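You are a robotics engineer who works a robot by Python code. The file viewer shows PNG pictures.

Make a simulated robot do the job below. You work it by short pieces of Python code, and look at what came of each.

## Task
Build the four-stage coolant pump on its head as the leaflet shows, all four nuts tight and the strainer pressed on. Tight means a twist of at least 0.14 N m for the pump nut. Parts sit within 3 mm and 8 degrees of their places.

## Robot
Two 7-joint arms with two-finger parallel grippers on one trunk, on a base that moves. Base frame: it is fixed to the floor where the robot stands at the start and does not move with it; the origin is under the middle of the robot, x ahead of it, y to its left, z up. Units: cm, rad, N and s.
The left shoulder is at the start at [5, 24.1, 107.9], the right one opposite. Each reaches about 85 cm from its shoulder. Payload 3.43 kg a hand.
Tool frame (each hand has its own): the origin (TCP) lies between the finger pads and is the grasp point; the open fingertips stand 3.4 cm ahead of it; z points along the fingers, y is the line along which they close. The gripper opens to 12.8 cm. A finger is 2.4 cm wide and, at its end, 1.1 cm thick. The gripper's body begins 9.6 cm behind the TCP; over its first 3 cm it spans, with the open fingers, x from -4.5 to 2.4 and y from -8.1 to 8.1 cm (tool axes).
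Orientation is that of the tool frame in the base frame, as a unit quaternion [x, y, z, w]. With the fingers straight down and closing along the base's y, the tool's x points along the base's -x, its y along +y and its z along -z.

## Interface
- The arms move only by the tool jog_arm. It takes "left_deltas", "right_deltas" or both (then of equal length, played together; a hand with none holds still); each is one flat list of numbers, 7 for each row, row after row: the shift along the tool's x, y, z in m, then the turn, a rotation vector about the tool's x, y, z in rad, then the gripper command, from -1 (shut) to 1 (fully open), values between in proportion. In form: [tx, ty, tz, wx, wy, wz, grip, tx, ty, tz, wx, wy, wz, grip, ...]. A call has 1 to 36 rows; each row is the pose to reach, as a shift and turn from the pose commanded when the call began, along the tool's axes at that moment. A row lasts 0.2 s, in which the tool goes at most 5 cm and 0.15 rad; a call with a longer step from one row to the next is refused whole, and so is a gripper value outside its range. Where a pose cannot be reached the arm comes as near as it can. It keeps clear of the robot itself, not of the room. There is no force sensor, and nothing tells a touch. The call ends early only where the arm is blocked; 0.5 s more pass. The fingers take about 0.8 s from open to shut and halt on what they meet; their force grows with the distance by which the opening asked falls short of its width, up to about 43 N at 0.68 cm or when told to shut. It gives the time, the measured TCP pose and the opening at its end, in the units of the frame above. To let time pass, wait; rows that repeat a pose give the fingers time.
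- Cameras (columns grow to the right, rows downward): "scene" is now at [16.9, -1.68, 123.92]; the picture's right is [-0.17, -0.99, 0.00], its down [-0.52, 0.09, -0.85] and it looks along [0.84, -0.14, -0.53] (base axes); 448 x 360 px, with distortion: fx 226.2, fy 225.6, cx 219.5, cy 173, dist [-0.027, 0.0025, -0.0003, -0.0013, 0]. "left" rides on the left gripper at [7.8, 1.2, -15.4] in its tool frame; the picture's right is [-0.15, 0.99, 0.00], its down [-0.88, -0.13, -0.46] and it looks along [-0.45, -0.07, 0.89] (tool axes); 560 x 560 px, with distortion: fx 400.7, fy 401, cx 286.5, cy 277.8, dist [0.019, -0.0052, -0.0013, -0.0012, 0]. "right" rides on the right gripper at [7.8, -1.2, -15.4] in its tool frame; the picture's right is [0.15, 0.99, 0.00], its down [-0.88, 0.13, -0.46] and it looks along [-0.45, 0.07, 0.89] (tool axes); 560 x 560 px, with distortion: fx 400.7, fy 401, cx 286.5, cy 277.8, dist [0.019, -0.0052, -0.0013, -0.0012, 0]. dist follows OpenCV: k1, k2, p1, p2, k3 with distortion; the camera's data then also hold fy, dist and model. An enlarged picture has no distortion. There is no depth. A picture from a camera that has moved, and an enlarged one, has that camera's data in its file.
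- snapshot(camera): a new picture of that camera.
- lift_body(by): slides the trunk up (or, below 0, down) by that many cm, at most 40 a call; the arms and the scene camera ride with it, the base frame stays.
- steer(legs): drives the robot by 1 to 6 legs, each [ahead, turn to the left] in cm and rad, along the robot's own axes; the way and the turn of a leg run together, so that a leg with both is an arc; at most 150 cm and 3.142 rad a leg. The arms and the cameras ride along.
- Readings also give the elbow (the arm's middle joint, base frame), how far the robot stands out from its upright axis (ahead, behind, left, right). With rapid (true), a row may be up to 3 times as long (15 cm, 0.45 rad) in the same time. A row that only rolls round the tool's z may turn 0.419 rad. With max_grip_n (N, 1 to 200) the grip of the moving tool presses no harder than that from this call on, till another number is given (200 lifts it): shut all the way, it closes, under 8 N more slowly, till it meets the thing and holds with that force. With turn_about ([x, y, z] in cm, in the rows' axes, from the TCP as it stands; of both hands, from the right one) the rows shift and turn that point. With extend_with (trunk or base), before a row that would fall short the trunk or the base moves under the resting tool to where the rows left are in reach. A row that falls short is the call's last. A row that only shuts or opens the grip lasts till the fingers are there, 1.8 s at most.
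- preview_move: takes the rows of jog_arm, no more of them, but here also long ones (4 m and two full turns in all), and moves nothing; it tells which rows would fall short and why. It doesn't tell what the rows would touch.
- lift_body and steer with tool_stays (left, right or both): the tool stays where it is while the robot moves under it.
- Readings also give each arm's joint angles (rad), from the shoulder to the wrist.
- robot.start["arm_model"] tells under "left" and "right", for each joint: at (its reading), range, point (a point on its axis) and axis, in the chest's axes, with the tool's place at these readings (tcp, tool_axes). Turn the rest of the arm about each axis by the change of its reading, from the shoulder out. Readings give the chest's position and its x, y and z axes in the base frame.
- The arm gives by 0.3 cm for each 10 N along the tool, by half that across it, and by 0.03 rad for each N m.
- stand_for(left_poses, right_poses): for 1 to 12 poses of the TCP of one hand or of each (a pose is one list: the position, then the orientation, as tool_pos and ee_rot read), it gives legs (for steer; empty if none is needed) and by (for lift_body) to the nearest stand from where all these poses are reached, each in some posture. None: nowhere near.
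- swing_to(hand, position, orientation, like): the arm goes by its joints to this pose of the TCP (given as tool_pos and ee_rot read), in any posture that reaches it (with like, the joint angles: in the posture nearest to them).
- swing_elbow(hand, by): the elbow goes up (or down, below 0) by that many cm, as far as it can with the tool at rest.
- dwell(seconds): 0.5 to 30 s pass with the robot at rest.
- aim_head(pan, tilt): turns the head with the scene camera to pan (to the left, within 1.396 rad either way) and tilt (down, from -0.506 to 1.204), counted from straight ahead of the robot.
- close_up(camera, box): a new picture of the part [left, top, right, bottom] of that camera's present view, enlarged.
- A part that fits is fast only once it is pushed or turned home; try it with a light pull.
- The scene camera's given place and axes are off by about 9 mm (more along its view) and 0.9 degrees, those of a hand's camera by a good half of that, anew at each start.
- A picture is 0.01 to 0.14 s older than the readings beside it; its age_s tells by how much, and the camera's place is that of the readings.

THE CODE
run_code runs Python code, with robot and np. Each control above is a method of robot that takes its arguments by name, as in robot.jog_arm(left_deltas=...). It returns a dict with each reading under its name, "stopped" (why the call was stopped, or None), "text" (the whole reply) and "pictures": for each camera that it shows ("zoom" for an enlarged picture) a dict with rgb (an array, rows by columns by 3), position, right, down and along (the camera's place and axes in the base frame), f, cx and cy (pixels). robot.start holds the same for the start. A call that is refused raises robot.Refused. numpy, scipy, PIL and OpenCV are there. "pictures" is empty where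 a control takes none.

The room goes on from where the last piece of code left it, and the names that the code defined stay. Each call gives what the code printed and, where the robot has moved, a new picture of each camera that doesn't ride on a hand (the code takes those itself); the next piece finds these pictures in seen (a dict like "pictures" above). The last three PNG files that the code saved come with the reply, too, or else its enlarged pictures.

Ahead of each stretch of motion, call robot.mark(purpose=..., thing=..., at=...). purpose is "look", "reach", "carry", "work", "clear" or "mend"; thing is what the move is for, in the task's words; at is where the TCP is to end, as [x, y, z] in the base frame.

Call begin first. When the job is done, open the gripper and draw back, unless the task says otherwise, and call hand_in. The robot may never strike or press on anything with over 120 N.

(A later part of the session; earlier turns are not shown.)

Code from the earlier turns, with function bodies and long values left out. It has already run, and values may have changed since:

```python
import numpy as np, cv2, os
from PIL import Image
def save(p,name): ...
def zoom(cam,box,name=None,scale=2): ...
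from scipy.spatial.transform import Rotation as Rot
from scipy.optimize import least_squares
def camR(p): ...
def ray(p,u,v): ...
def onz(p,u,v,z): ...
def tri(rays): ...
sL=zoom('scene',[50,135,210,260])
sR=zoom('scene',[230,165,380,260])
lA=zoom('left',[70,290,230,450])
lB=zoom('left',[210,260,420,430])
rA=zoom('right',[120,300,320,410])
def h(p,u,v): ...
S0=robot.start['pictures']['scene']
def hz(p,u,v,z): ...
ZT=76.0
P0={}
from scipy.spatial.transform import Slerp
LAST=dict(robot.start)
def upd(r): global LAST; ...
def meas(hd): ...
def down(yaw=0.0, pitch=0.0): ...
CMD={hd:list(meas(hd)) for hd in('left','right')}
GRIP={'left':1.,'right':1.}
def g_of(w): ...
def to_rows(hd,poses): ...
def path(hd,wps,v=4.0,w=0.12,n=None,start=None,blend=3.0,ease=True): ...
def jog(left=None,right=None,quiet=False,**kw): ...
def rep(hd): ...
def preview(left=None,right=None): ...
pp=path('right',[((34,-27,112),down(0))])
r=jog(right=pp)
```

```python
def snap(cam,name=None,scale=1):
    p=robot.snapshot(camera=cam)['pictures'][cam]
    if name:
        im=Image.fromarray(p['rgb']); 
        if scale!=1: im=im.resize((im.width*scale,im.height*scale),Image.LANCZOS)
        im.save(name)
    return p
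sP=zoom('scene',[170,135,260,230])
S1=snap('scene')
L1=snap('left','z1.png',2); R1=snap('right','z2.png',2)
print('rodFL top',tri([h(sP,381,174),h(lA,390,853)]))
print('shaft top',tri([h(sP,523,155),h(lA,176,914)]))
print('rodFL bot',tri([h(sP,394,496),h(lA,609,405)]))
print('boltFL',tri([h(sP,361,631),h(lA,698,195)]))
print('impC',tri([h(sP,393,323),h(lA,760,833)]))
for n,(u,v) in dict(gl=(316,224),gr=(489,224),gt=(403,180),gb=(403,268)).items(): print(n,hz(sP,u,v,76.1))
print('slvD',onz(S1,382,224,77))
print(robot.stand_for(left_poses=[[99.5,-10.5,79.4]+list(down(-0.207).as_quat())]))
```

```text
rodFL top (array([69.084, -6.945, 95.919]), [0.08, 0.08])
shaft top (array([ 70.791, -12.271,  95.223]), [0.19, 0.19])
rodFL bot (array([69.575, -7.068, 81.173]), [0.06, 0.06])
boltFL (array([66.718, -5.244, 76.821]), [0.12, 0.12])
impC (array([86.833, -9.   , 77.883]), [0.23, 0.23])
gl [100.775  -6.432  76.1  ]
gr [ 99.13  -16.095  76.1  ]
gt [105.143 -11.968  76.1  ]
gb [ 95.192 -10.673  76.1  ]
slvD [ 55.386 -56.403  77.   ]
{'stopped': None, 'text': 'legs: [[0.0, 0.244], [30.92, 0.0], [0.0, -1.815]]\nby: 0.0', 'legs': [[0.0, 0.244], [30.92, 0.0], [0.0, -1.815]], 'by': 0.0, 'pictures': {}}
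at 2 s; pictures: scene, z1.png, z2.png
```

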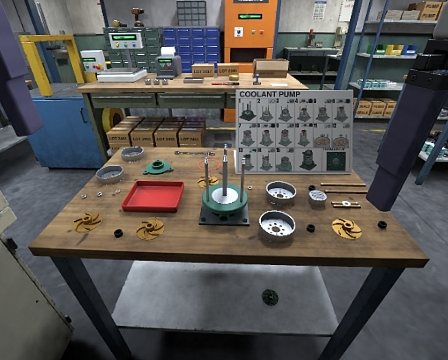

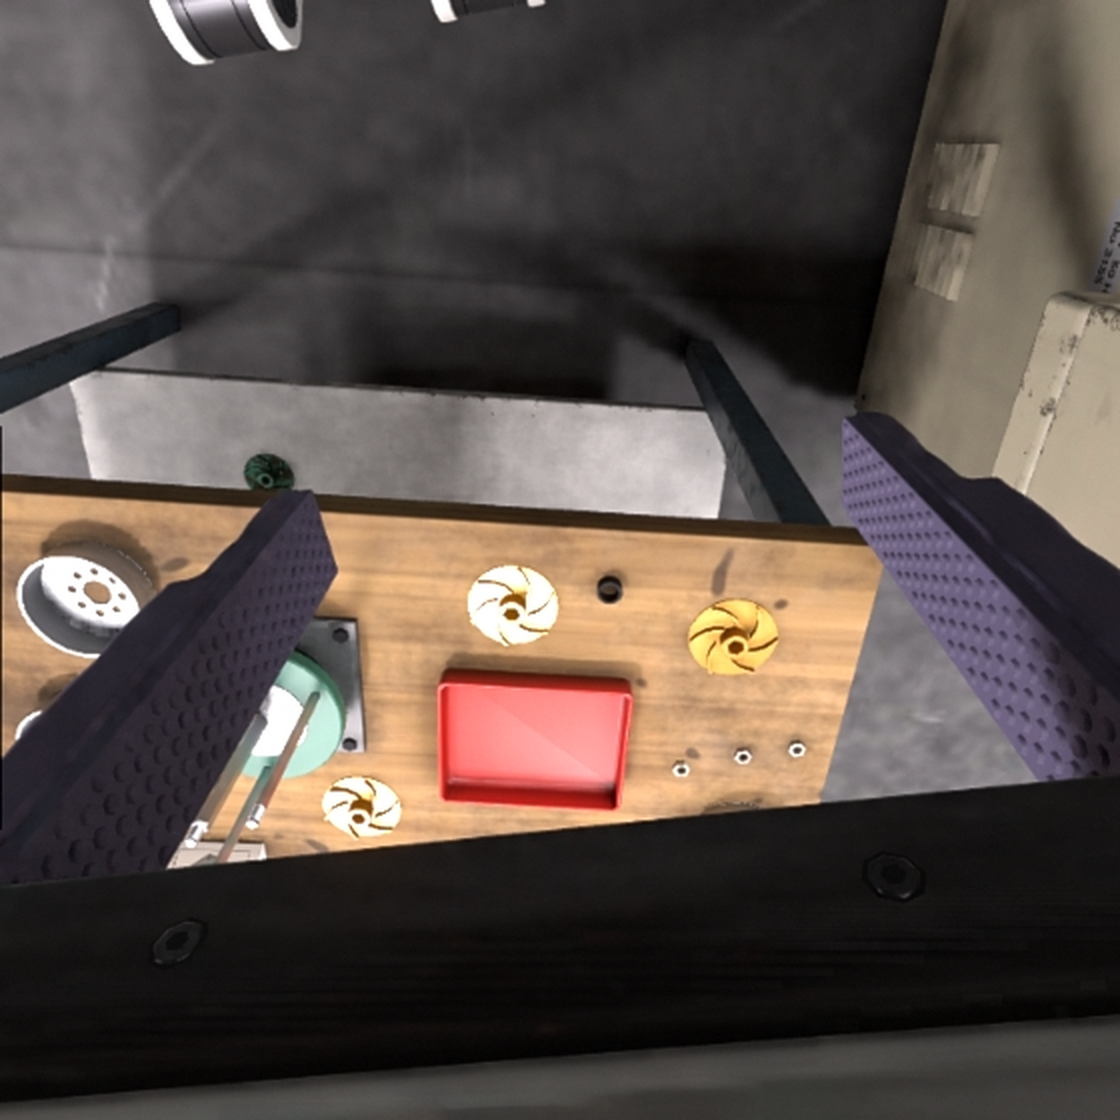

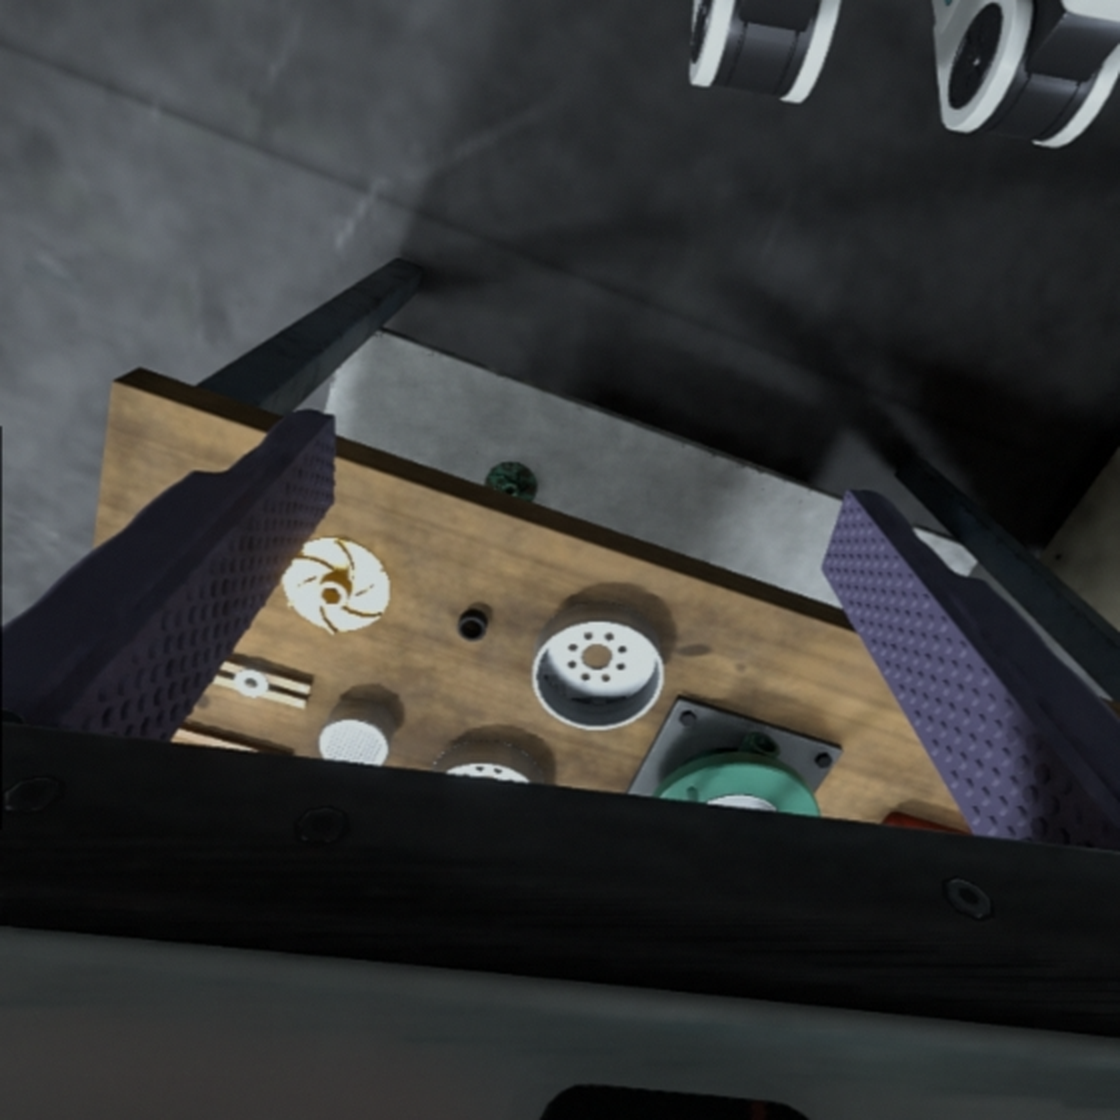

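```python
print('wheelA r',tri([h(R1,703,85),h(L1,200,62)])); print('wheelA l',tri([h(R1,797,100),h(L1,285,50)]))
print('wheelB r',tri([h(R1,960,130),h(L1,447,20)])); print('wheelB l',tri([h(R1,1050,145),h(L1,537,6)]))
print('shelf R',tri([h(R1,380,330),h(L1,100,369),ray(S1,333,336)]))
print('shelf L',tri([h(L1,705,408),ray(S1,116,328)]))
print('leg R foot',hz(R1,400,258,0),hz(L1,160,303,0),'leg L foot',hz(L1,700,340,0))
print('table corners',hz(R1,113,381,76),hz(L1,885,548,76), hz(R1,850,632,76),hz(L1,10,492,76))
print('cabinet',hz(L1,855,400,0),hz(L1,945,5,0))
AM=robot.start['arm_model']
def fk(hd,q,full=False):
    m=AM[hd]; R=np.eye(3); t=np.zeros(3); pts=[];axs=[]
    for i in range(7):
        a=np.array(m['axis'][i]); a=a/np.linalg.norm(a); p=np.array(m['point'][i])
        pts.append(R@p+t); axs.append(R@a)
        Ri=Rot.from_rotvec(a*(q[i]-m['at'][i])).as_matrix()
        t=R@(p-Ri@p)+t; R=R@Ri
    P=R@np.array(m['tcp'])+t; RT=R@np.array(m['tool_axes']).T
    return (P,RT,np.array(pts),np.array(axs)) if full else (P,RT)
for hd in('left','right'):
    P,RT=fk(hd,LAST[hd+'_joint angles']); print(P+LAST['chest position'],LAST[hd+'_tool_pos'])
    P,RT,pts,axs=fk(hd,np.zeros(7),True); print(pts,axs,P)
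```

```text
wheelA r (array([ 19.401, -16.604,  38.064]), [0.01, 0.01])
wheelA l (array([19.501, -7.481, 38.557]), [0.15, 0.15])
wheelB r (array([19.428,  9.315, 37.696]), [0.05, 0.05])
wheelB l (array([19.507, 18.57 , 37.741]), [0.03, 0.03])
shelf R (array([ 49.785, -50.288,  23.478]), [1.14, 1.31, 2.4])
shelf L (array([71.394, 35.615, 12.908]), [0.16, 0.16])
leg R foot [ 44.988 -51.544   0.   ] [ 45.435 -49.468   0.   ] leg L foot [63.945 37.106  0.   ]
table corners [ 43.914 -55.578  76.   ] [65.319 41.7   76.   ] [55.446 -2.687 76.   ] [ 50.075 -27.644  76.   ]
cabinet [78.111 62.843  0.   ] [23.091 74.286  0.   ]
[ 39.627  19.231 120.384] [39.58, 19.2, 120.38]
[[  5.     17.68    0.   ]
 [  5.     24.12    0.   ]
 [  4.996  24.121  -9.298]
 [  6.998  24.128 -30.992]
 [  4.99   24.135 -40.59 ]
 [  4.991  24.138 -60.996]
 [  4.993  24.141 -66.496]] [[ 0. -1.  0.]
 [ 1.  0. -0.]
 [ 0. -0.  1.]
 [-0. -1. -0.]
 [ 0. -0.  1.]
 [ 0. -1. -0.]
 [ 0. -0.  1.]] [  4.993  24.144 -84.596]
[ 33.834 -27.04  112.086] [33.87, -26.98, 112.13]
[[  5.    -17.67    0.   ]
 [  5.    -24.11    0.   ]
 [  5.001 -24.113  -9.308]
 [  6.997 -24.115 -31.003]
 [  4.997 -24.115 -40.608]
 [  4.995 -24.12  -61.004]
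 [  4.987 -24.12  -66.504]] [[ 0. -1.  0.]
 [-1.  0. -0.]
 [-0. -0. -1.]
 [-0. -1.  0.]
 [ 0. -0. -1.]
 [-0. -1.  0.]
 [ 0. -0. -1.]] [  4.99  -24.128 -84.604]
at 2 s; pictures: none, as the robot has not moved
```

```python
sAll=[zoom('scene',b) for b in ([50,135,210,260],[170,135,260,230],[230,165,400,260])]
robot.mark(purpose='look',thing='bench edge',at=list(CMD['left'][0]))
r=upd(robot.aim_head(pan=0.0,tilt=1.15)); print(r['text'])
S2=snap('scene','z1.png',2); print({k:v for k,v in S2.items() if k!='rgb'})
```

```text
t: 3.3
left_tool_pos: [39.6, 19.19, 120.37]
left_ee_rot: [0.0, 1.0, 0.0, 0.001]
left_opening: 12.81
left_joint angles: [2.519, 0.548, -1.803, 1.347, -0.826, 2.007, -2.269]
left_elbow: [21.28, 38.62, 129.7]
right_tool_pos: [33.87, -26.97, 112.11]
right_ee_rot: [0.0, 1.0, 0.0, 0.0]
right_opening: 12.8
right_joint angles: [2.395, 0.974, -1.646, 1.841, -0.923, 2.009, -2.143]
right_elbow: [18.25, -48.57, 121.99]
trunk travel left (down, up): [-25.0, 15.1]
robot x, y, heading: [-0.17, 0.03, 0.004]
stands out: [44.4, 28.0, 45.5, 55.0]
chest position: [-0.0, 0.09, 107.96]
chest axes: [[1.0, 0.0, 0.0], [0.0, 1.0, 0.0], [0.0, 0.0, 1.0]]
head pan, tilt: [0.0, 1.15]
{'position': array([ 13.48,  -0.  , 118.99]), 'right': array([ 0., -1.,  0.]), 'down': array([-0.913, -0.   , -0.408]), 'along': array([ 0.408,  0.   , -0.913]), 'f': 226.2, 'cx': 219.5, 'cy': 173.0, 'fy': 225.6, 'dist': array([-0.027,  0.003, -0.   , -0.001,  0.   ]), 'model': 'radial', 'age_s': 0.047}
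at 3 s; pictures: scene, z1.png
```

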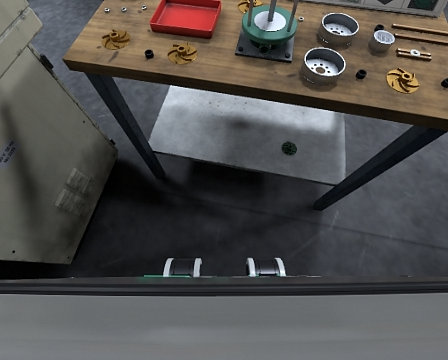

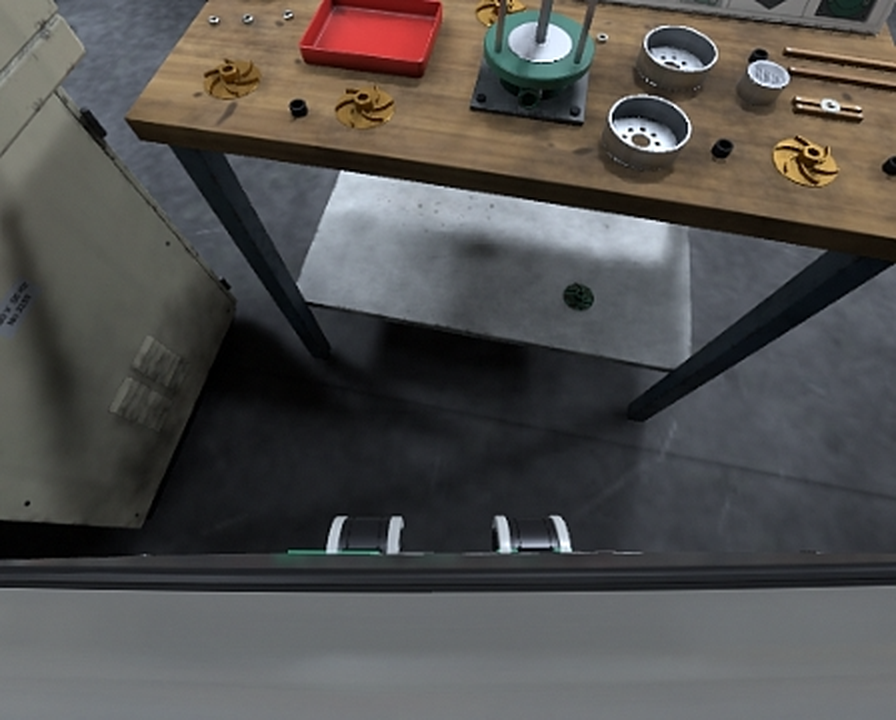

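```python
def ik(hd,P,R,q0=None,wreg=0.02):
    m=AM[hd]; lo=np.array(m['range'])[:,0]+0.03; hi=np.array(m['range'])[:,1]-0.03
    best=None
    seeds=[q0] if q0 is not None else [np.array([1.2,0.6,-0.8,1.2,-0.6,1.0,-1.0]),np.array([1.8,0.8,-1.4,1.5,-0.9,1.7,-1.5]),np.array([1.5,0.3,-0.5,0.6,-0.3,1.2,0])]
    for s in seeds:
        s=np.clip(s,lo+1e-3,hi-1e-3)
        def f(q):
            p,RT=fk(hd,q); return np.r_[p-P,30*Rot.from_matrix(RT@R.as_matrix().T).as_rotvec(),wreg*(q-s)]
        r=least_squares(f,s,bounds=(lo,hi),max_nfev=60)
        e=np.linalg.norm(r.fun[:6])
        if best is None or e<best[0]: best=(e,r.x)
        if e<0.02: break
    return best
TH=-0.213; O=np.array([54.4,-7.6]); EA=np.array([np.cos(TH),np.sin(TH)]); EL=np.array([-np.sin(TH),np.cos(TH)])
def tab(p): d=np.array(p[:2])-O; return np.array([d@EA,d@EL])
def wor(a,l): return O+a*EA+l*EL
parts={k:np.array(v[:2])+np.array([0.5,1.2]) for k,v in P0.items() if k in('nut1','nut2','nut3','impA','impB','slvA','chA','chB','cover','impC','chD','slvB','slvC','strainer','washer','impD','nut4','chC')}
parts['chC']=np.array([60.3,-23.5]);parts['gasket']=np.array([100.4,-10.1]); parts['slvD']=np.array([55.9,-55.0]); parts['pump']=np.array([71.8,-10.8])
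for k,v in parts.items(): print(k,v,tab(v))
def test(a,l,dth,dz=0):
    c=wor(a,l); th=TH+dth; Rz=Rot.from_euler('z',-th); out={}
    for k,v in list(parts.items())+[('pumpHi',parts['pump'])]:
        z={'pump':86.5,'pumpHi':103}.get(k,79.5)
        P=Rz.apply(np.r_[v-c,z-107.9-dz]); s=''
        for hd in('left','right'):
            sh=np.array([5,24.1 if hd=='left' else -24.1,0]); d=np.linalg.norm(P+[0,0,23.6]-sh)
            if d<61.5:
                e,q=ik(hd,P,down(0))
                if e<0.05: s+=' %s%.0f'%(hd[0].upper(),d)
        out[k]=s
    print((a,l,dth,dz),out)
test(-18,12,-0.2); test(-19,10,-0.35); test(-18,5,0)
```

```text
nut1 [85.5   35.225] [21.344 48.431]
nut2 [85.763 30.121] [22.681 43.499]
nut3 [86.666 24.173] [24.82  37.875]
impA [72.443 30.055] [ 9.675 40.618]
impB [66.506 11.365] [ 7.824 21.095]
slvA [65.891 19.83 ] [ 5.433 29.239]
chA [96.967 28.682] [33.935 44.46 ]
chB [114.293  22.95 ] [52.081 42.52 ]
cover [102.116  11.109] [42.683 28.373]
impC [87.368 -7.719] [32.248  6.853]
chC [ 60.3 -23.5] [  9.128 -14.293]
chD [ 75.072 -31.571] [ 25.272 -19.059]
slvB [ 58.707 -34.04 ] [  9.799 -24.932]
slvC [ 76.708 -44.237] [ 29.548 -31.094]
strainer [ 70.293 -42.552] [ 22.922 -30.802]
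washer [ 66.556 -50.999] [ 21.056 -39.848]
impD [ 56.901 -44.256] [ 10.193 -35.299]
nut4 [ 80.897 -22.364] [29.02  -8.829]
gasket [100.4 -10.1] [45.489  7.281]
slvD [ 55.9 -55. ] [ 11.486 -46.012]
pump [ 71.8 -10.8] [17.683  0.551]
(-18, 12, -0.2, 0) {'nut1': ' L33', 'nut2': ' L33', 'nut3': ' L34', 'impA': '', 'impB': ' R43', 'slvA': '', 'chA': ' L44', 'chB': '', 'cover': ' L52', 'impC': ' L49 R54', 'chC': ' R27', 'chD': ' R44', 'slvB': ' R31', 'slvC': ' R51', 'strainer': ' R45', 'washer': ' R48', 'impD': ' R36', 'nut4': ' L57 R47', 'gasket': ' L61', 'slvD': ' R45', 'pump': ' L43 R38', 'pumpHi': ' L47 R42'}
(-19, 10, -0.35, 0) {'nut1': ' L33', 'nut2': ' L32', 'nut3': ' L32', 'impA': '', 'impB': '', 'slvA': '', 'chA': ' L42', 'chB': '', 'cover': ' L49', 'impC': ' L45', 'chC': ' L48 R32', 'chD': ' L59 R48', 'slvB': ' R34', 'slvC': ' R55', 'strainer': ' R49', 'washer': ' R51', 'impD': ' R39', 'nut4': ' L53 R52', 'gasket': ' L57', 'slvD': ' R47', 'pump': ' L39 R43', 'pumpHi': ' L43 R47'}
(-18, 5, 0, 0) {'nut1': ' L40', 'nut2': ' L39', 'nut3': ' L39', 'impA': ' L26', 'impB': ' R46', 'slvA': '', 'chA': ' L50', 'chB': '', 'cover': ' L56', 'impC': ' L51 R52', 'chC': '', 'chD': ' R39', 'slvB': ' R24', 'slvC': ' R44', 'strainer': ' R38', 'washer': ' R40', 'impD': ' R29', 'nut4': ' L57 R44', 'gasket': '', 'slvD': ' R37', 'pump': ' L42 R37', 'pumpHi': ' L46 R41'}
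at 3 s; pictures: none, as the robot has not moved
```

```python
import itertools
def ok_geo(hd,P):
    # wrist point rel. shoulder; feasibility by elbow-circle sweep on joint 4 and joint 6 limits only
    sh=np.array([5,24.1 if hd=='left' else -24.1,0]); W=P+[0,0,23.6]-sh; d=np.linalg.norm(W)
    if d>61.0 or d<19.5: return False,d
    return True,d
test(-18,10,-0.25,10); test(-18,10,-0.35,14); test(-19,12,-0.45,8); test(-18,8,-0.3,5)
```

```text
(-18, 10, -0.25, 10) {'nut1': ' L36', 'nut2': ' L35', 'nut3': ' L36', 'impA': ' L24', 'impB': ' L24 R47', 'slvA': '', 'chA': ' L45', 'chB': '', 'cover': ' L52', 'impC': ' L49 R58', 'chC': ' L51 R32', 'chD': ' R47', 'slvB': ' R34', 'slvC': ' R53', 'strainer': ' R47', 'washer': ' R50', 'impD': ' R39', 'nut4': ' L57 R51', 'gasket': ' L60', 'slvD': ' R46', 'pump': ' L41 R41', 'pumpHi': ' L41 R41'}
(-18, 10, -0.35, 14) {'nut1': ' L37', 'nut2': ' L36', 'nut3': ' L36', 'impA': ' L26', 'impB': ' L25', 'slvA': '', 'chA': ' L45', 'chB': '', 'cover': ' L51', 'impC': ' L48', 'chC': ' L51 R36', 'chD': ' R51', 'slvB': ' R38', 'slvC': ' R57', 'strainer': ' R51', 'washer': ' R53', 'impD': ' R42', 'nut4': ' L56 R54', 'gasket': ' L59', 'slvD': ' R49', 'pump': ' L40 R44', 'pumpHi': ' L38 R42'}
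(-19, 12, -0.45, 8) {'nut1': ' L33', 'nut2': ' L32', 'nut3': ' L32', 'impA': '', 'impB': '', 'slvA': '', 'chA': ' L42', 'chB': '', 'cover': ' L49', 'impC': ' L46', 'chC': ' L49 R37', 'chD': ' L60 R52', 'slvB': ' R39', 'slvC': ' R59', 'strainer': ' R53', 'washer': ' R55', 'impD': ' R44', 'nut4': ' L54 R56', 'gasket': ' L57', 'slvD': ' R52', 'pump': ' L38 R45', 'pumpHi': ' L39 R46'}
(-18, 8, -0.3, 5) {'nut1': ' L35', 'nut2': ' L33', 'nut3': ' L33', 'impA': '', 'impB': '', 'slvA': '', 'chA': ' L44', 'chB': '', 'cover': ' L50', 'impC': ' L46 R58', 'chC': ' L47 R31', 'chD': ' L59 R47', 'slvB': ' R33', 'slvC': ' R53', 'strainer': ' R47', 'washer': ' R49', 'impD': ' R37', 'nut4': ' L53 R51', 'gasket': ' L57', 'slvD': ' R44', 'pump': ' L38 R42', 'pumpHi': ' L40 R44'}
at 3 s; pictures: none, as the robot has not moved
```

```python
def drive_end(legs,x=0,y=0,t=0):
    for s,w in legs:
        if abs(w)<1e-6: x+=s*np.cos(t); y+=s*np.sin(t)
        else: x+=s/w*(np.sin(t+w)-np.sin(t)); y+=-s/w*(np.cos(t+w)-np.cos(t))
        t+=w
    return np.array([x,y,t])
c=wor(-18.5,9); thA=TH-0.30
f=lambda v: drive_end([[6,v[0]],[v[1],0],[6,thA-v[0]]])[:2]-c
v=least_squares(f,[0.2,25]).x; legs=[[6,float(v[0])],[float(v[1]),0],[6,float(thA-v[0])]]; print(c,legs)
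robot.mark(purpose='reach',thing='gasket',at=[100.4,-10.1,79.5])
r=upd(robot.lift_body(by=8)); print(r['text'])
r=upd(robot.steer(legs=legs)); print(r['text'])
```

```text
[38.221  5.107] [[6, 0.20183182789132822], [27.0073643053132, 0], [6, -0.7148318278913283]]
t: 4.8
left_tool_pos: [39.81, 19.18, 128.17]
left_ee_rot: [0.0, 1.0, 0.0, 0.001]
left_opening: 12.81
left_joint angles: [2.519, 0.546, -1.805, 1.344, -0.826, 2.011, -2.271]
left_elbow: [21.45, 38.69, 138.14]
right_tool_pos: [33.87, -27.11, 119.97]
right_ee_rot: [0.0, 1.0, 0.0, 0.0]
right_opening: 12.8
right_joint angles: [2.396, 0.972, -1.646, 1.838, -0.923, 2.011, -2.145]
right_elbow: [18.45, -48.55, 129.74]
trunk travel left (down, up): [-33.0, 7.1]
robot x, y, heading: [-0.17, 0.03, 0.004]
stands out: [44.5, 28.0, 45.5, 55.0]
chest position: [0.08, -0.03, 115.87]
chest axes: [[1.0, 0.0, -0.0003], [0.0, 1.0, 0.0], [0.0003, 0.0, 1.0]]
head pan, tilt: [0.0, 1.15]
t: 9.6
left_tool_pos: [68.44, 32.22, 128.43]
left_ee_rot: [-0.09, 0.996, 0.0, 0.001]
left_opening: 12.81
left_joint angles: [2.519, 0.546, -1.803, 1.342, -0.826, 2.011, -2.269]
left_elbow: [47.06, 47.96, 137.87]
right_tool_pos: [71.04, -14.25, 120.04]
right_ee_rot: [-0.091, 0.996, 0.0, 0.0]
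right_opening: 12.8
right_joint angles: [2.396, 0.972, -1.644, 1.836, -0.923, 2.012, -2.145]
right_elbow: [59.43, -38.24, 129.71]
trunk travel left (down, up): [-33.0, 7.1]
robot x, y, heading: [32.8, 6.38, 0.184]
stands out: [44.4, 28.0, 45.5, 55.0]
chest position: [32.84, 6.26, 115.86]
chest axes: [[0.9836, 0.1803, 0.0], [-0.1803, 0.9836, 0.0], [0.0, 0.0, 1.0]]
head pan, tilt: [0.0, 1.15]
stopped in leg 3: the robot was blocked (the scanner: something stands in the base's way); the commanded pose is now the measured one
at 10 s; pictures: scene
```

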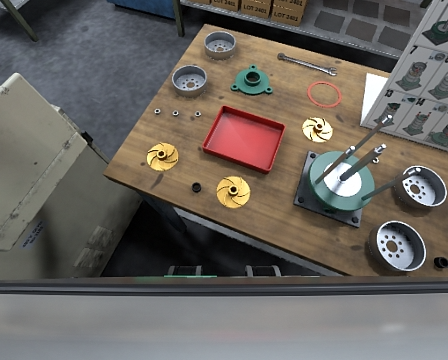

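```python
def resync(hd=None):
    for k in (['left','right'] if hd is None else [hd]): CMD[k]=list(meas(k))
resync()
print(tab(LAST['chest position']))
L2=snap('left','z1.png',2); R2=snap('right','z2.png',2); S3=snap('scene','z3.png',2)
```

```text
[-24.003   8.989]
at 10 s; pictures: z1.png, z2.png, z3.png
```

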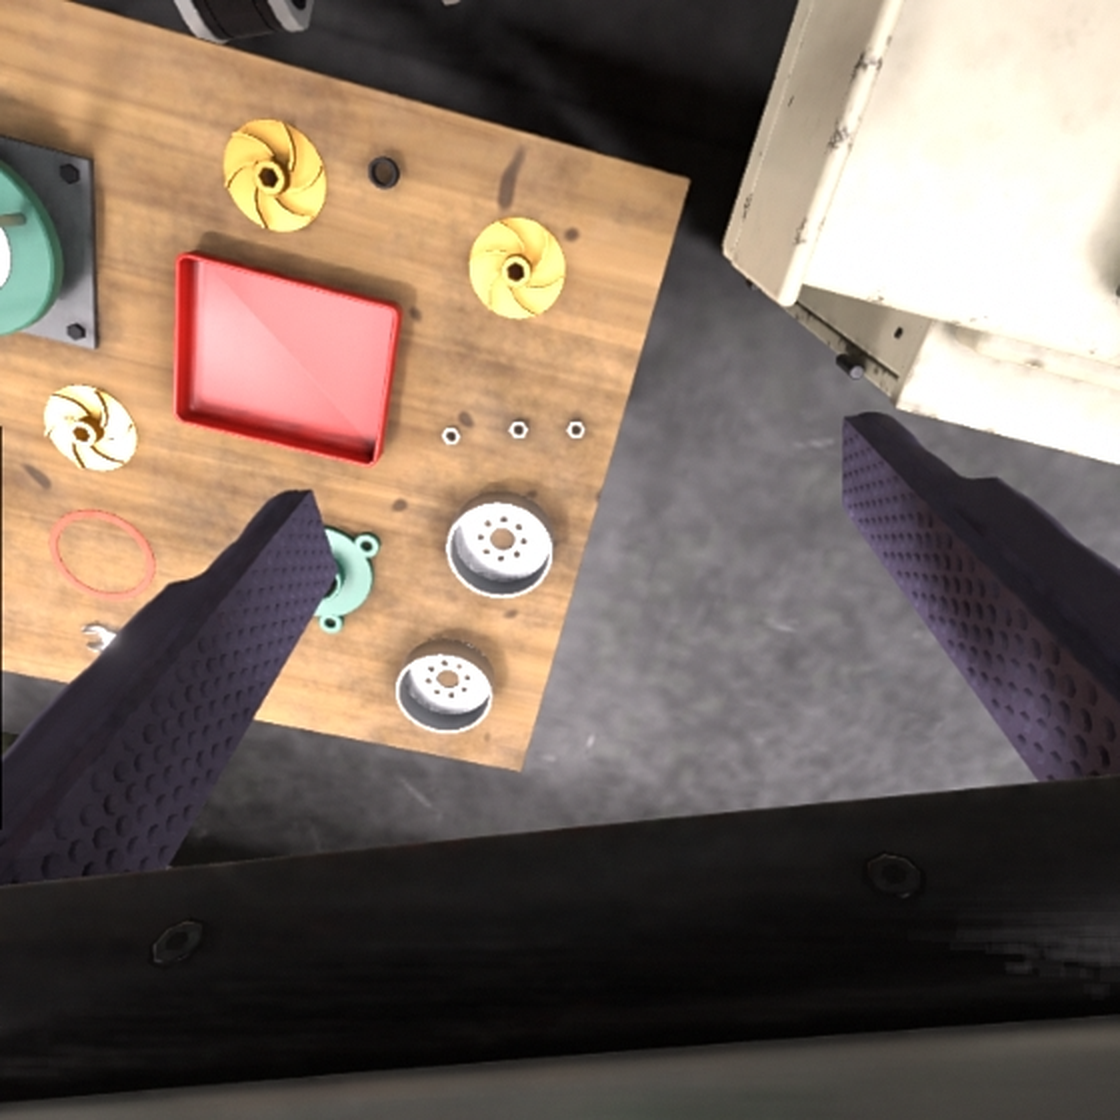

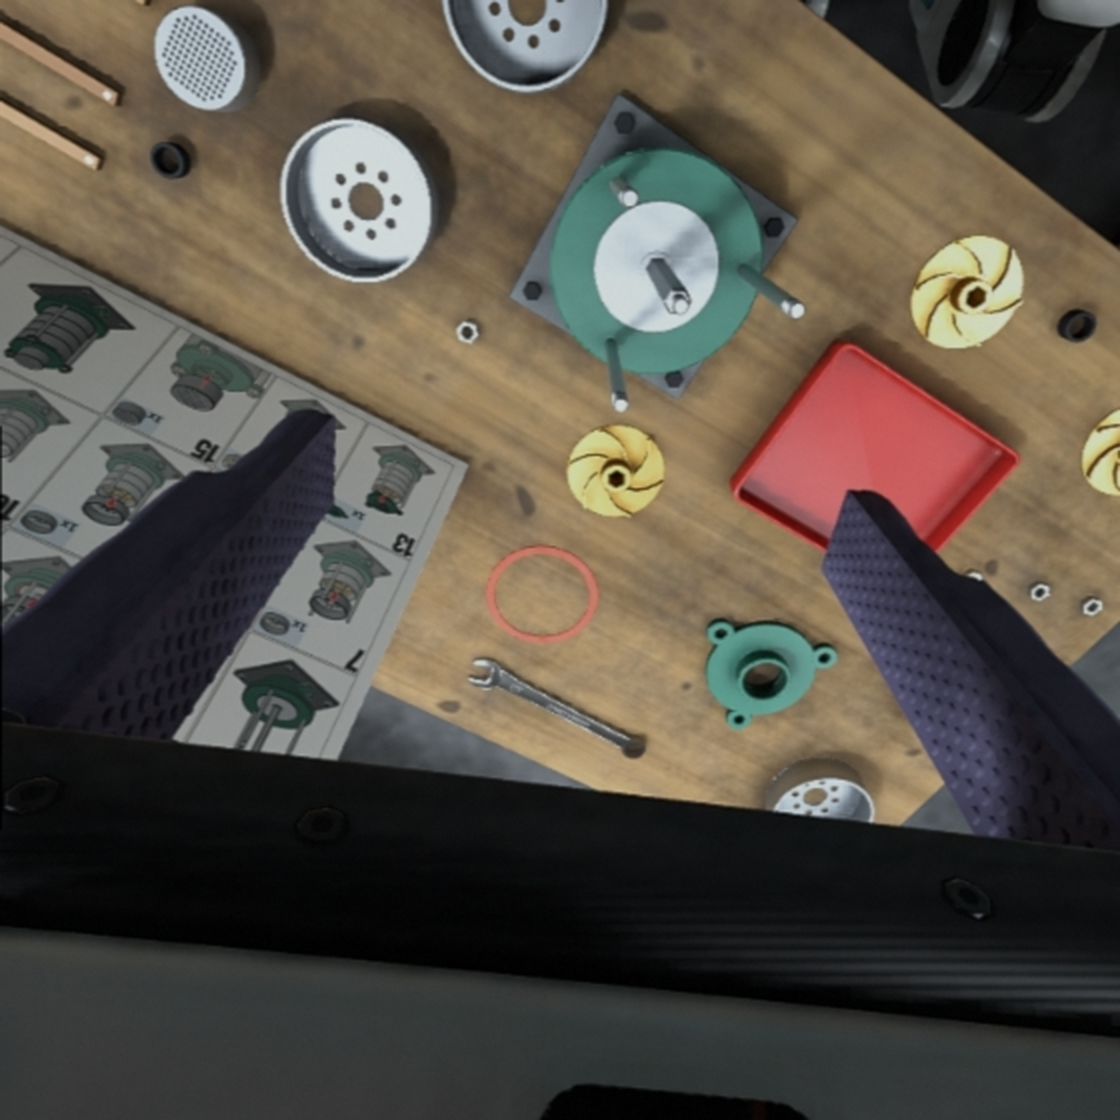

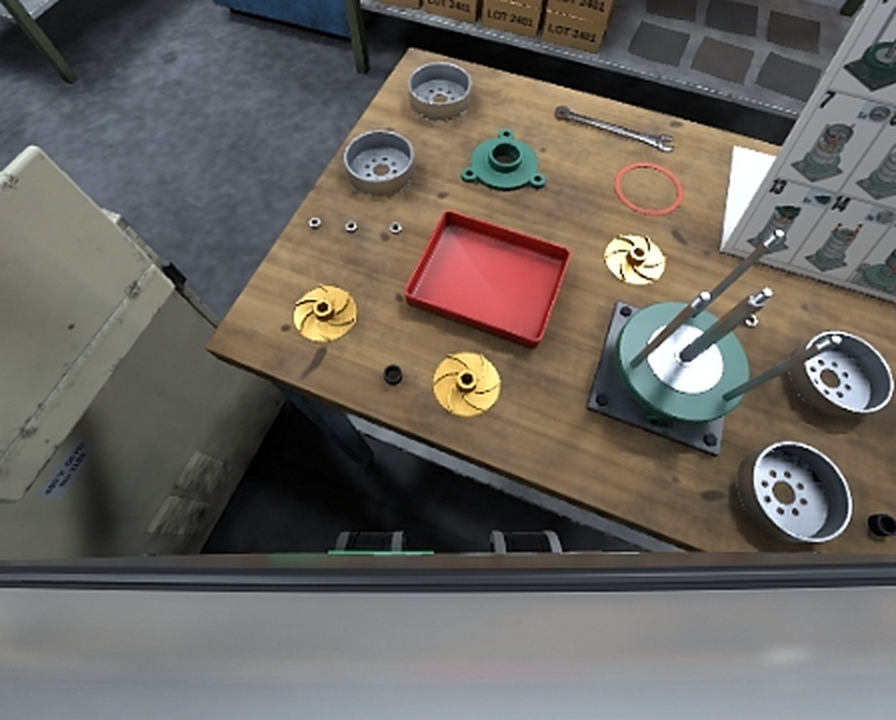

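```python
MOUNT={c:np.zeros(6) for c in('left','right','scene')}   # dt (cm), dr (rad) in camera axes
def tag(p,cam,pid): p['cam']=cam; p['pid']=pid; return p
for p,c,i in[(L1,'left','L1'),(lA,'left','L1'),(lB,'left','L1'),(R1,'right','R1'),(rA,'right','R0'),(L2,'left','L2'),(R2,'right','R2'),(S0,'scene','S0'),(sL,'scene','S0'),(sR,'scene','S0'),(S1,'scene','S1'),(sP,'scene','S1'),(S2,'scene','S2'),(S3,'scene','S3')]: tag(p,c,i)
PADJ={}
def cpose(p,mount=None,adj=None):
    m=(MOUNT if mount is None else mount)[p['cam']]; R=p.get('_R')
    if R is None: R=p['_R']=camR(p)
    o=np.array(p['position'],float)+R@m[:3]; R=R@Rot.from_rotvec(m[3:]).as_matrix()
    a=(PADJ if adj is None else adj).get(p['pid'])
    if a is not None: o=o+a[:3]; R=Rot.from_rotvec(a[3:]).as_matrix()@R
    return o,R
def proj(p,X,pose=None):
    o,R=cpose(p) if pose is None else pose
    Y=(np.atleast_2d(X)-o)@R; x=Y[:,0]/Y[:,2]; y=Y[:,1]/Y[:,2]
    if p.get('dist') is not None:
        k1,k2,p1,p2,k3=p['dist']; r2=x*x+y*y; s=1+k1*r2+k2*r2*r2
        x,y=x*s+2*p1*x*y+p2*(r2+2*x*x),y*s+p1*(r2+2*y*y)+2*p2*x*y
    return np.c_[p['f']*x+p['cx'],p.get('fy',p['f'])*y+p['cy']]
def norm_xy(p,uv):
    uv=np.atleast_2d(np.array(uv,float)); fy=p.get('fy',p['f'])
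    if p.get('dist') is not None:
        K=np.array([[p['f'],0,p['cx']],[0,fy,p['cy']],[0,0,1]])
        return cv2.undistortPoints(uv[:,None,:],K,np.array(p['dist'],float))[:,0]
    return np.c_[(uv[:,0]-p['cx'])/p['f'],(uv[:,1]-p['cy'])/fy]
def ray(p,u,v):
    o,R=cpose(p); q=norm_xy(p,[u,v])[0]; d=R@np.r_[q,1.]; return o,d/np.linalg.norm(d)
OBS=[]
def add(p,d,s=2):
    for n,(u,v) in d.items(): OBS.append((p,n,norm_xy(p,[(u+.5)/s-.5,(v+.5)/s-.5])[0]))
add(L2,dict(nut1=(576,429),nut2=(518,429),nut3=(451,436),impA=(516,272),impB=(269,178),impC=(82,433),slvA=(384,172),chAh=(502,539),chBh=(447,679),boltFL=(70,173),boltBL=(76,331),ear1=(367,546),ear2=(330,624),cFL=(690,180),cBL=(522,771)))
add(R2,dict(boltFR=(624,122),boltBR=(533,290),boltBL=(675,379),boltFL=(774,227),rodFR=(630,197),rodFL=(797,311),rodB=(620,404),shaft=(680,307),nut4=(467,332),impC=(618,478),impB=(977,298),slvA=(1078,325),chDh=(365,201),ear0=(720,632),ear1=(825,656),ear2=(738,720),nut2=(1040,592),nut1=(1093,606),slvC=(169,160),r2a=(107,96),r1a=(89,160),chBh=(816,796)))
add(S3,dict(nut1=(314,222),nut2=(351,226),nut3=(395,227),impA=(322,307),impB=(466,379),impC=(639,253),slvA=(392,373),chAh=(381,169),chBh=(440,98),boltFL=(601,400),boltFR=(711,440),rodFL=(706,296),rodB=(780,234),shaft=(768,291),rodFR=(838,339),chCh=(784,492),chDh=(829,378),ear0=(539,179),ear1=(469,174),ear2=(506,134),cFL=(207,349),cBL=(410,48)))
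add(sL,dict(nut1=(193,346),nut2=(282,335),nut3=(385,317),impA=(208,470),impB=(560,507),slvA=(387,545),ear0=(678,195),ear1=(539,212),ear2=(609,148)))
add(sR,dict(chCh=(270,450),chDh=(293,253),slvB=(477,436),slvC=(482,203),washer=(688,299),impD=(695,428),nut4=(116,204),r1a=(541,183),r2a=(568,225),boltFR=(88,394),rodFR=(80,33)))
add(sP,dict(rodFL=(381,174),shaft=(523,155),rodB=(526,71),rodFR=(664,177),boltFL=(361,631),boltFR=(674,640),impC=(393,323),nut4=(709,393)))
add(lA,dict(rodFL=(390,853),shaft=(176,914),boltFL=(698,195),boltBL=(729,575),impC=(760,833)))
add(lB,dict(nut1=(1005,720),nut2=(861,740),nut3=(696,775),impA=(841,448),impB=(242,358),slvA=(505,298)))
add(rA,dict(chCh=(320,449),boltFR=(583,614),boltFL=(968,728)))
add(L1,dict(chCh=(97,593),cFL=(885,548)))
add(R1,dict(chCh=(597,656),boltFR=(687,718),boltFL=(823,761),impD=(334,595),slvB=(472,625),washer=(250,683)))
add(S2,dict(nut1=(214,19),nut2=(248,19),nut3=(288,14),impA=(228,70),impB=(365,98),slvA=(297,104),chCh=(641,140),impD=(815,151),slvB=(723,145),washer=(830,104),boltFL=(481,97),boltFR=(575,111),cFL=(125,120)))
PTS={}
def bundle(sig=0.0012,verbose=True):
    names=sorted({n for _,n,_ in OBS}); names=[n for n in names if len({p['pid'] for p,m,_ in OBS if m==n})>1]
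    pids=sorted({p['pid'] for p,_,_ in OBS}); cams=['left','right','scene']
    X0=[]
    for n in names:
        rs=[]
        for p,m,q in OBS:
            if m==n: o,R=cpose(p); d=R@np.r_[q,1]; rs.append((o,d/np.linalg.norm(d)))
        X0.append(tri(rs)[0])
    ob=[(p,names.index(n),q) for p,n,q in OBS if n in names]
    def unpack(x): return {c:x[6*i:6*i+6] for i,c in enumerate(cams)},{k:x[18+6*i:24+6*i] for i,k in enumerate(pids)},x[18+6*len(pids):].reshape(-1,3)
    def f(x):
        M,A,X=unpack(x); res=[]; cache={}
        for p,i,q in ob:
            if p['pid'] not in cache: cache[p['pid']]=cpose(p,M,A)
            o,R=cache[p['pid']]; Y=(X[i]-o)@R; res.append((Y[:2]/Y[2]-q)/sig)
        res=list(np.ravel(res))
        for c in cams:
            s=1 if c=='scene' else .6
            res+=list(M[c][:3]/(0.6*s))+list(M[c][3:]/(0.011*s))
        for k in pids: res+=list(A[k][:3]/0.07)+list(A[k][3:]/0.001)
        return np.array(res)
    x0=np.r_[np.concatenate([MOUNT[c] for c in cams]),np.zeros(6*len(pids)),np.ravel(X0)]
    r=least_squares(f,x0,loss='soft_l1',f_scale=1.5,x_scale='jac',max_nfev=30)
    M,A,X=unpack(r.x); MOUNT.update(M); PADJ.update(A); PTS.update(dict(zip(names,X)))
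    e=r.fun[:2*len(ob)].reshape(-1,2); print('rms',np.sqrt((e**2).mean()))
    for (p,i,q),ee in zip(ob,e):
        if np.linalg.norm(ee)>3: print('out',p['pid'],names[i],ee)
    if verbose: print(MOUNT); [print(k,v) for k,v in A.items()]; [print(n,PTS[n]) for n in names]
bundle()
```

```text
rms 0.7272760956962911
out R2 slvA [3.154 1.818]
out S0 impD [ 2.693 -1.66 ]
out S2 impB [-4.103 -1.185]
{'left': array([-0.02 , -0.02 ,  0.048, -0.001, -0.007, -0.004]), 'right': array([-0.427, -0.125, -0.503, -0.006, -0.001, -0.002]), 'scene': array([-0.929, -1.03 ,  1.298,  0.   , -0.006,  0.006])}
L1 [-0.014 -0.059  0.012 -0.001  0.    -0.   ]
L2 [ 0.004  0.06  -0.014  0.001 -0.     0.   ]
R0 [ 0.007 -0.08   0.008 -0.001 -0.    -0.001]
R1 [ 0.013  0.116  0.022  0.001 -0.     0.001]
R2 [-0.024 -0.035 -0.02  -0.     0.    -0.   ]
S0 [ 0.008  0.002 -0.013 -0.     0.    -0.   ]
S1 [-0.014  0.002  0.017  0.     0.    -0.   ]
S2 [-0.03   0.023 -0.019  0.001 -0.    -0.   ]
S3 [ 0.052 -0.008  0.006 -0.001 -0.     0.   ]
boltBL [74.933 -6.132 81.448]
boltFL [64.032 -3.835 81.398]
boltFR [ 61.69  -14.833  81.353]
cBL [118.638  27.879  80.05 ]
cFL [62.778 39.6   80.072]
chAh [91.503 26.079 80.873]
chBh [106.543  20.757  80.974]
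chCh [ 57.9   -22.19   80.472]
chDh [ 71.128 -28.714  80.415]
ear0 [92.967  5.218 81.257]
ear1 [92.394 14.346 81.164]
ear2 [100.692  10.338  81.137]
impA [69.231 27.427 81.861]
impB [63.667 10.221 81.823]
impC [82.849 -7.385 82.022]
impD [ 54.504 -40.321  82.118]
nut1 [81.219 32.195 81.079]
nut2 [81.468 27.527 80.955]
nut3 [82.245 22.044 80.984]
nut4 [ 76.693 -20.495  80.898]
r1a [ 74.347 -44.968  80.896]
r2a [ 70.498 -44.222  80.8  ]
rodB [ 73.282 -11.654  98.554]
rodFL [66.645 -5.618 98.559]
rodFR [ 64.727 -14.426  98.614]
shaft [ 68.302 -10.559  97.906]
slvA [63.072 18.047 81.392]
slvB [ 56.397 -31.146  81.103]
slvC [ 72.662 -40.258  81.26 ]
washer [ 63.497 -46.413  81.039]
at 10 s; pictures: none, as the robot has not moved
```

```python
ZT=80.05
PID={'left':'L2','right':'R2','scene':'S3'}
CUR={'left':L2,'right':R2,'scene':S3}
_n=[10]
def fresh(cam,name=None,scale=1):
    _n[0]+=1; PID[cam]=cam[0].upper()+str(_n[0]); CUR[cam]=tag(snap(cam,name,scale),cam,PID[cam]); CUR[cam]['read']=dict(LAST); return CUR[cam]
def zat(cam,X,half,name=None,scale=2,minpx=None):
    """enlarged picture centred on world point X, half-width in cm"""
    p=CUR[cam]; o,R=cpose(p); uv=proj(p,X)[0]; d=np.linalg.norm(np.array(X)-o); zc=(np.array(X)-o)@R[:,2]
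    hp=half*p['f']/zc; H,W=p['rgb'].shape[:2]; hp=max(hp,(minpx or W/12))
    hw,hh=hp,hp*H/W
    if cam=='scene': hh=max(hh,min(half*p['f']/zc,H/2)); hw=hh*W/H
    hw=min(hw,W/2); hh=min(hh,H/2)
    u=np.clip(uv[0],hw,W-hw); v=np.clip(uv[1],hh,H-hh)
    z=tag(zoom(cam,[float(u-hw),float(v-hh),float(u+hw),float(v+hh)],name,scale),cam,PID[cam]); z['read']=dict(LAST); return z
zR_p=zat('right',[68.25,-10.55,88],8,'z1.png')
zS_top=zat('scene',[68.25,-10.55,97.5],1.5,'z2.png')
zS_p=zat('scene',[68.25,-10.55,85],7,'z3.png')
```

```text
at 10 s; pictures: z1.png, z2.png, z3.png
```

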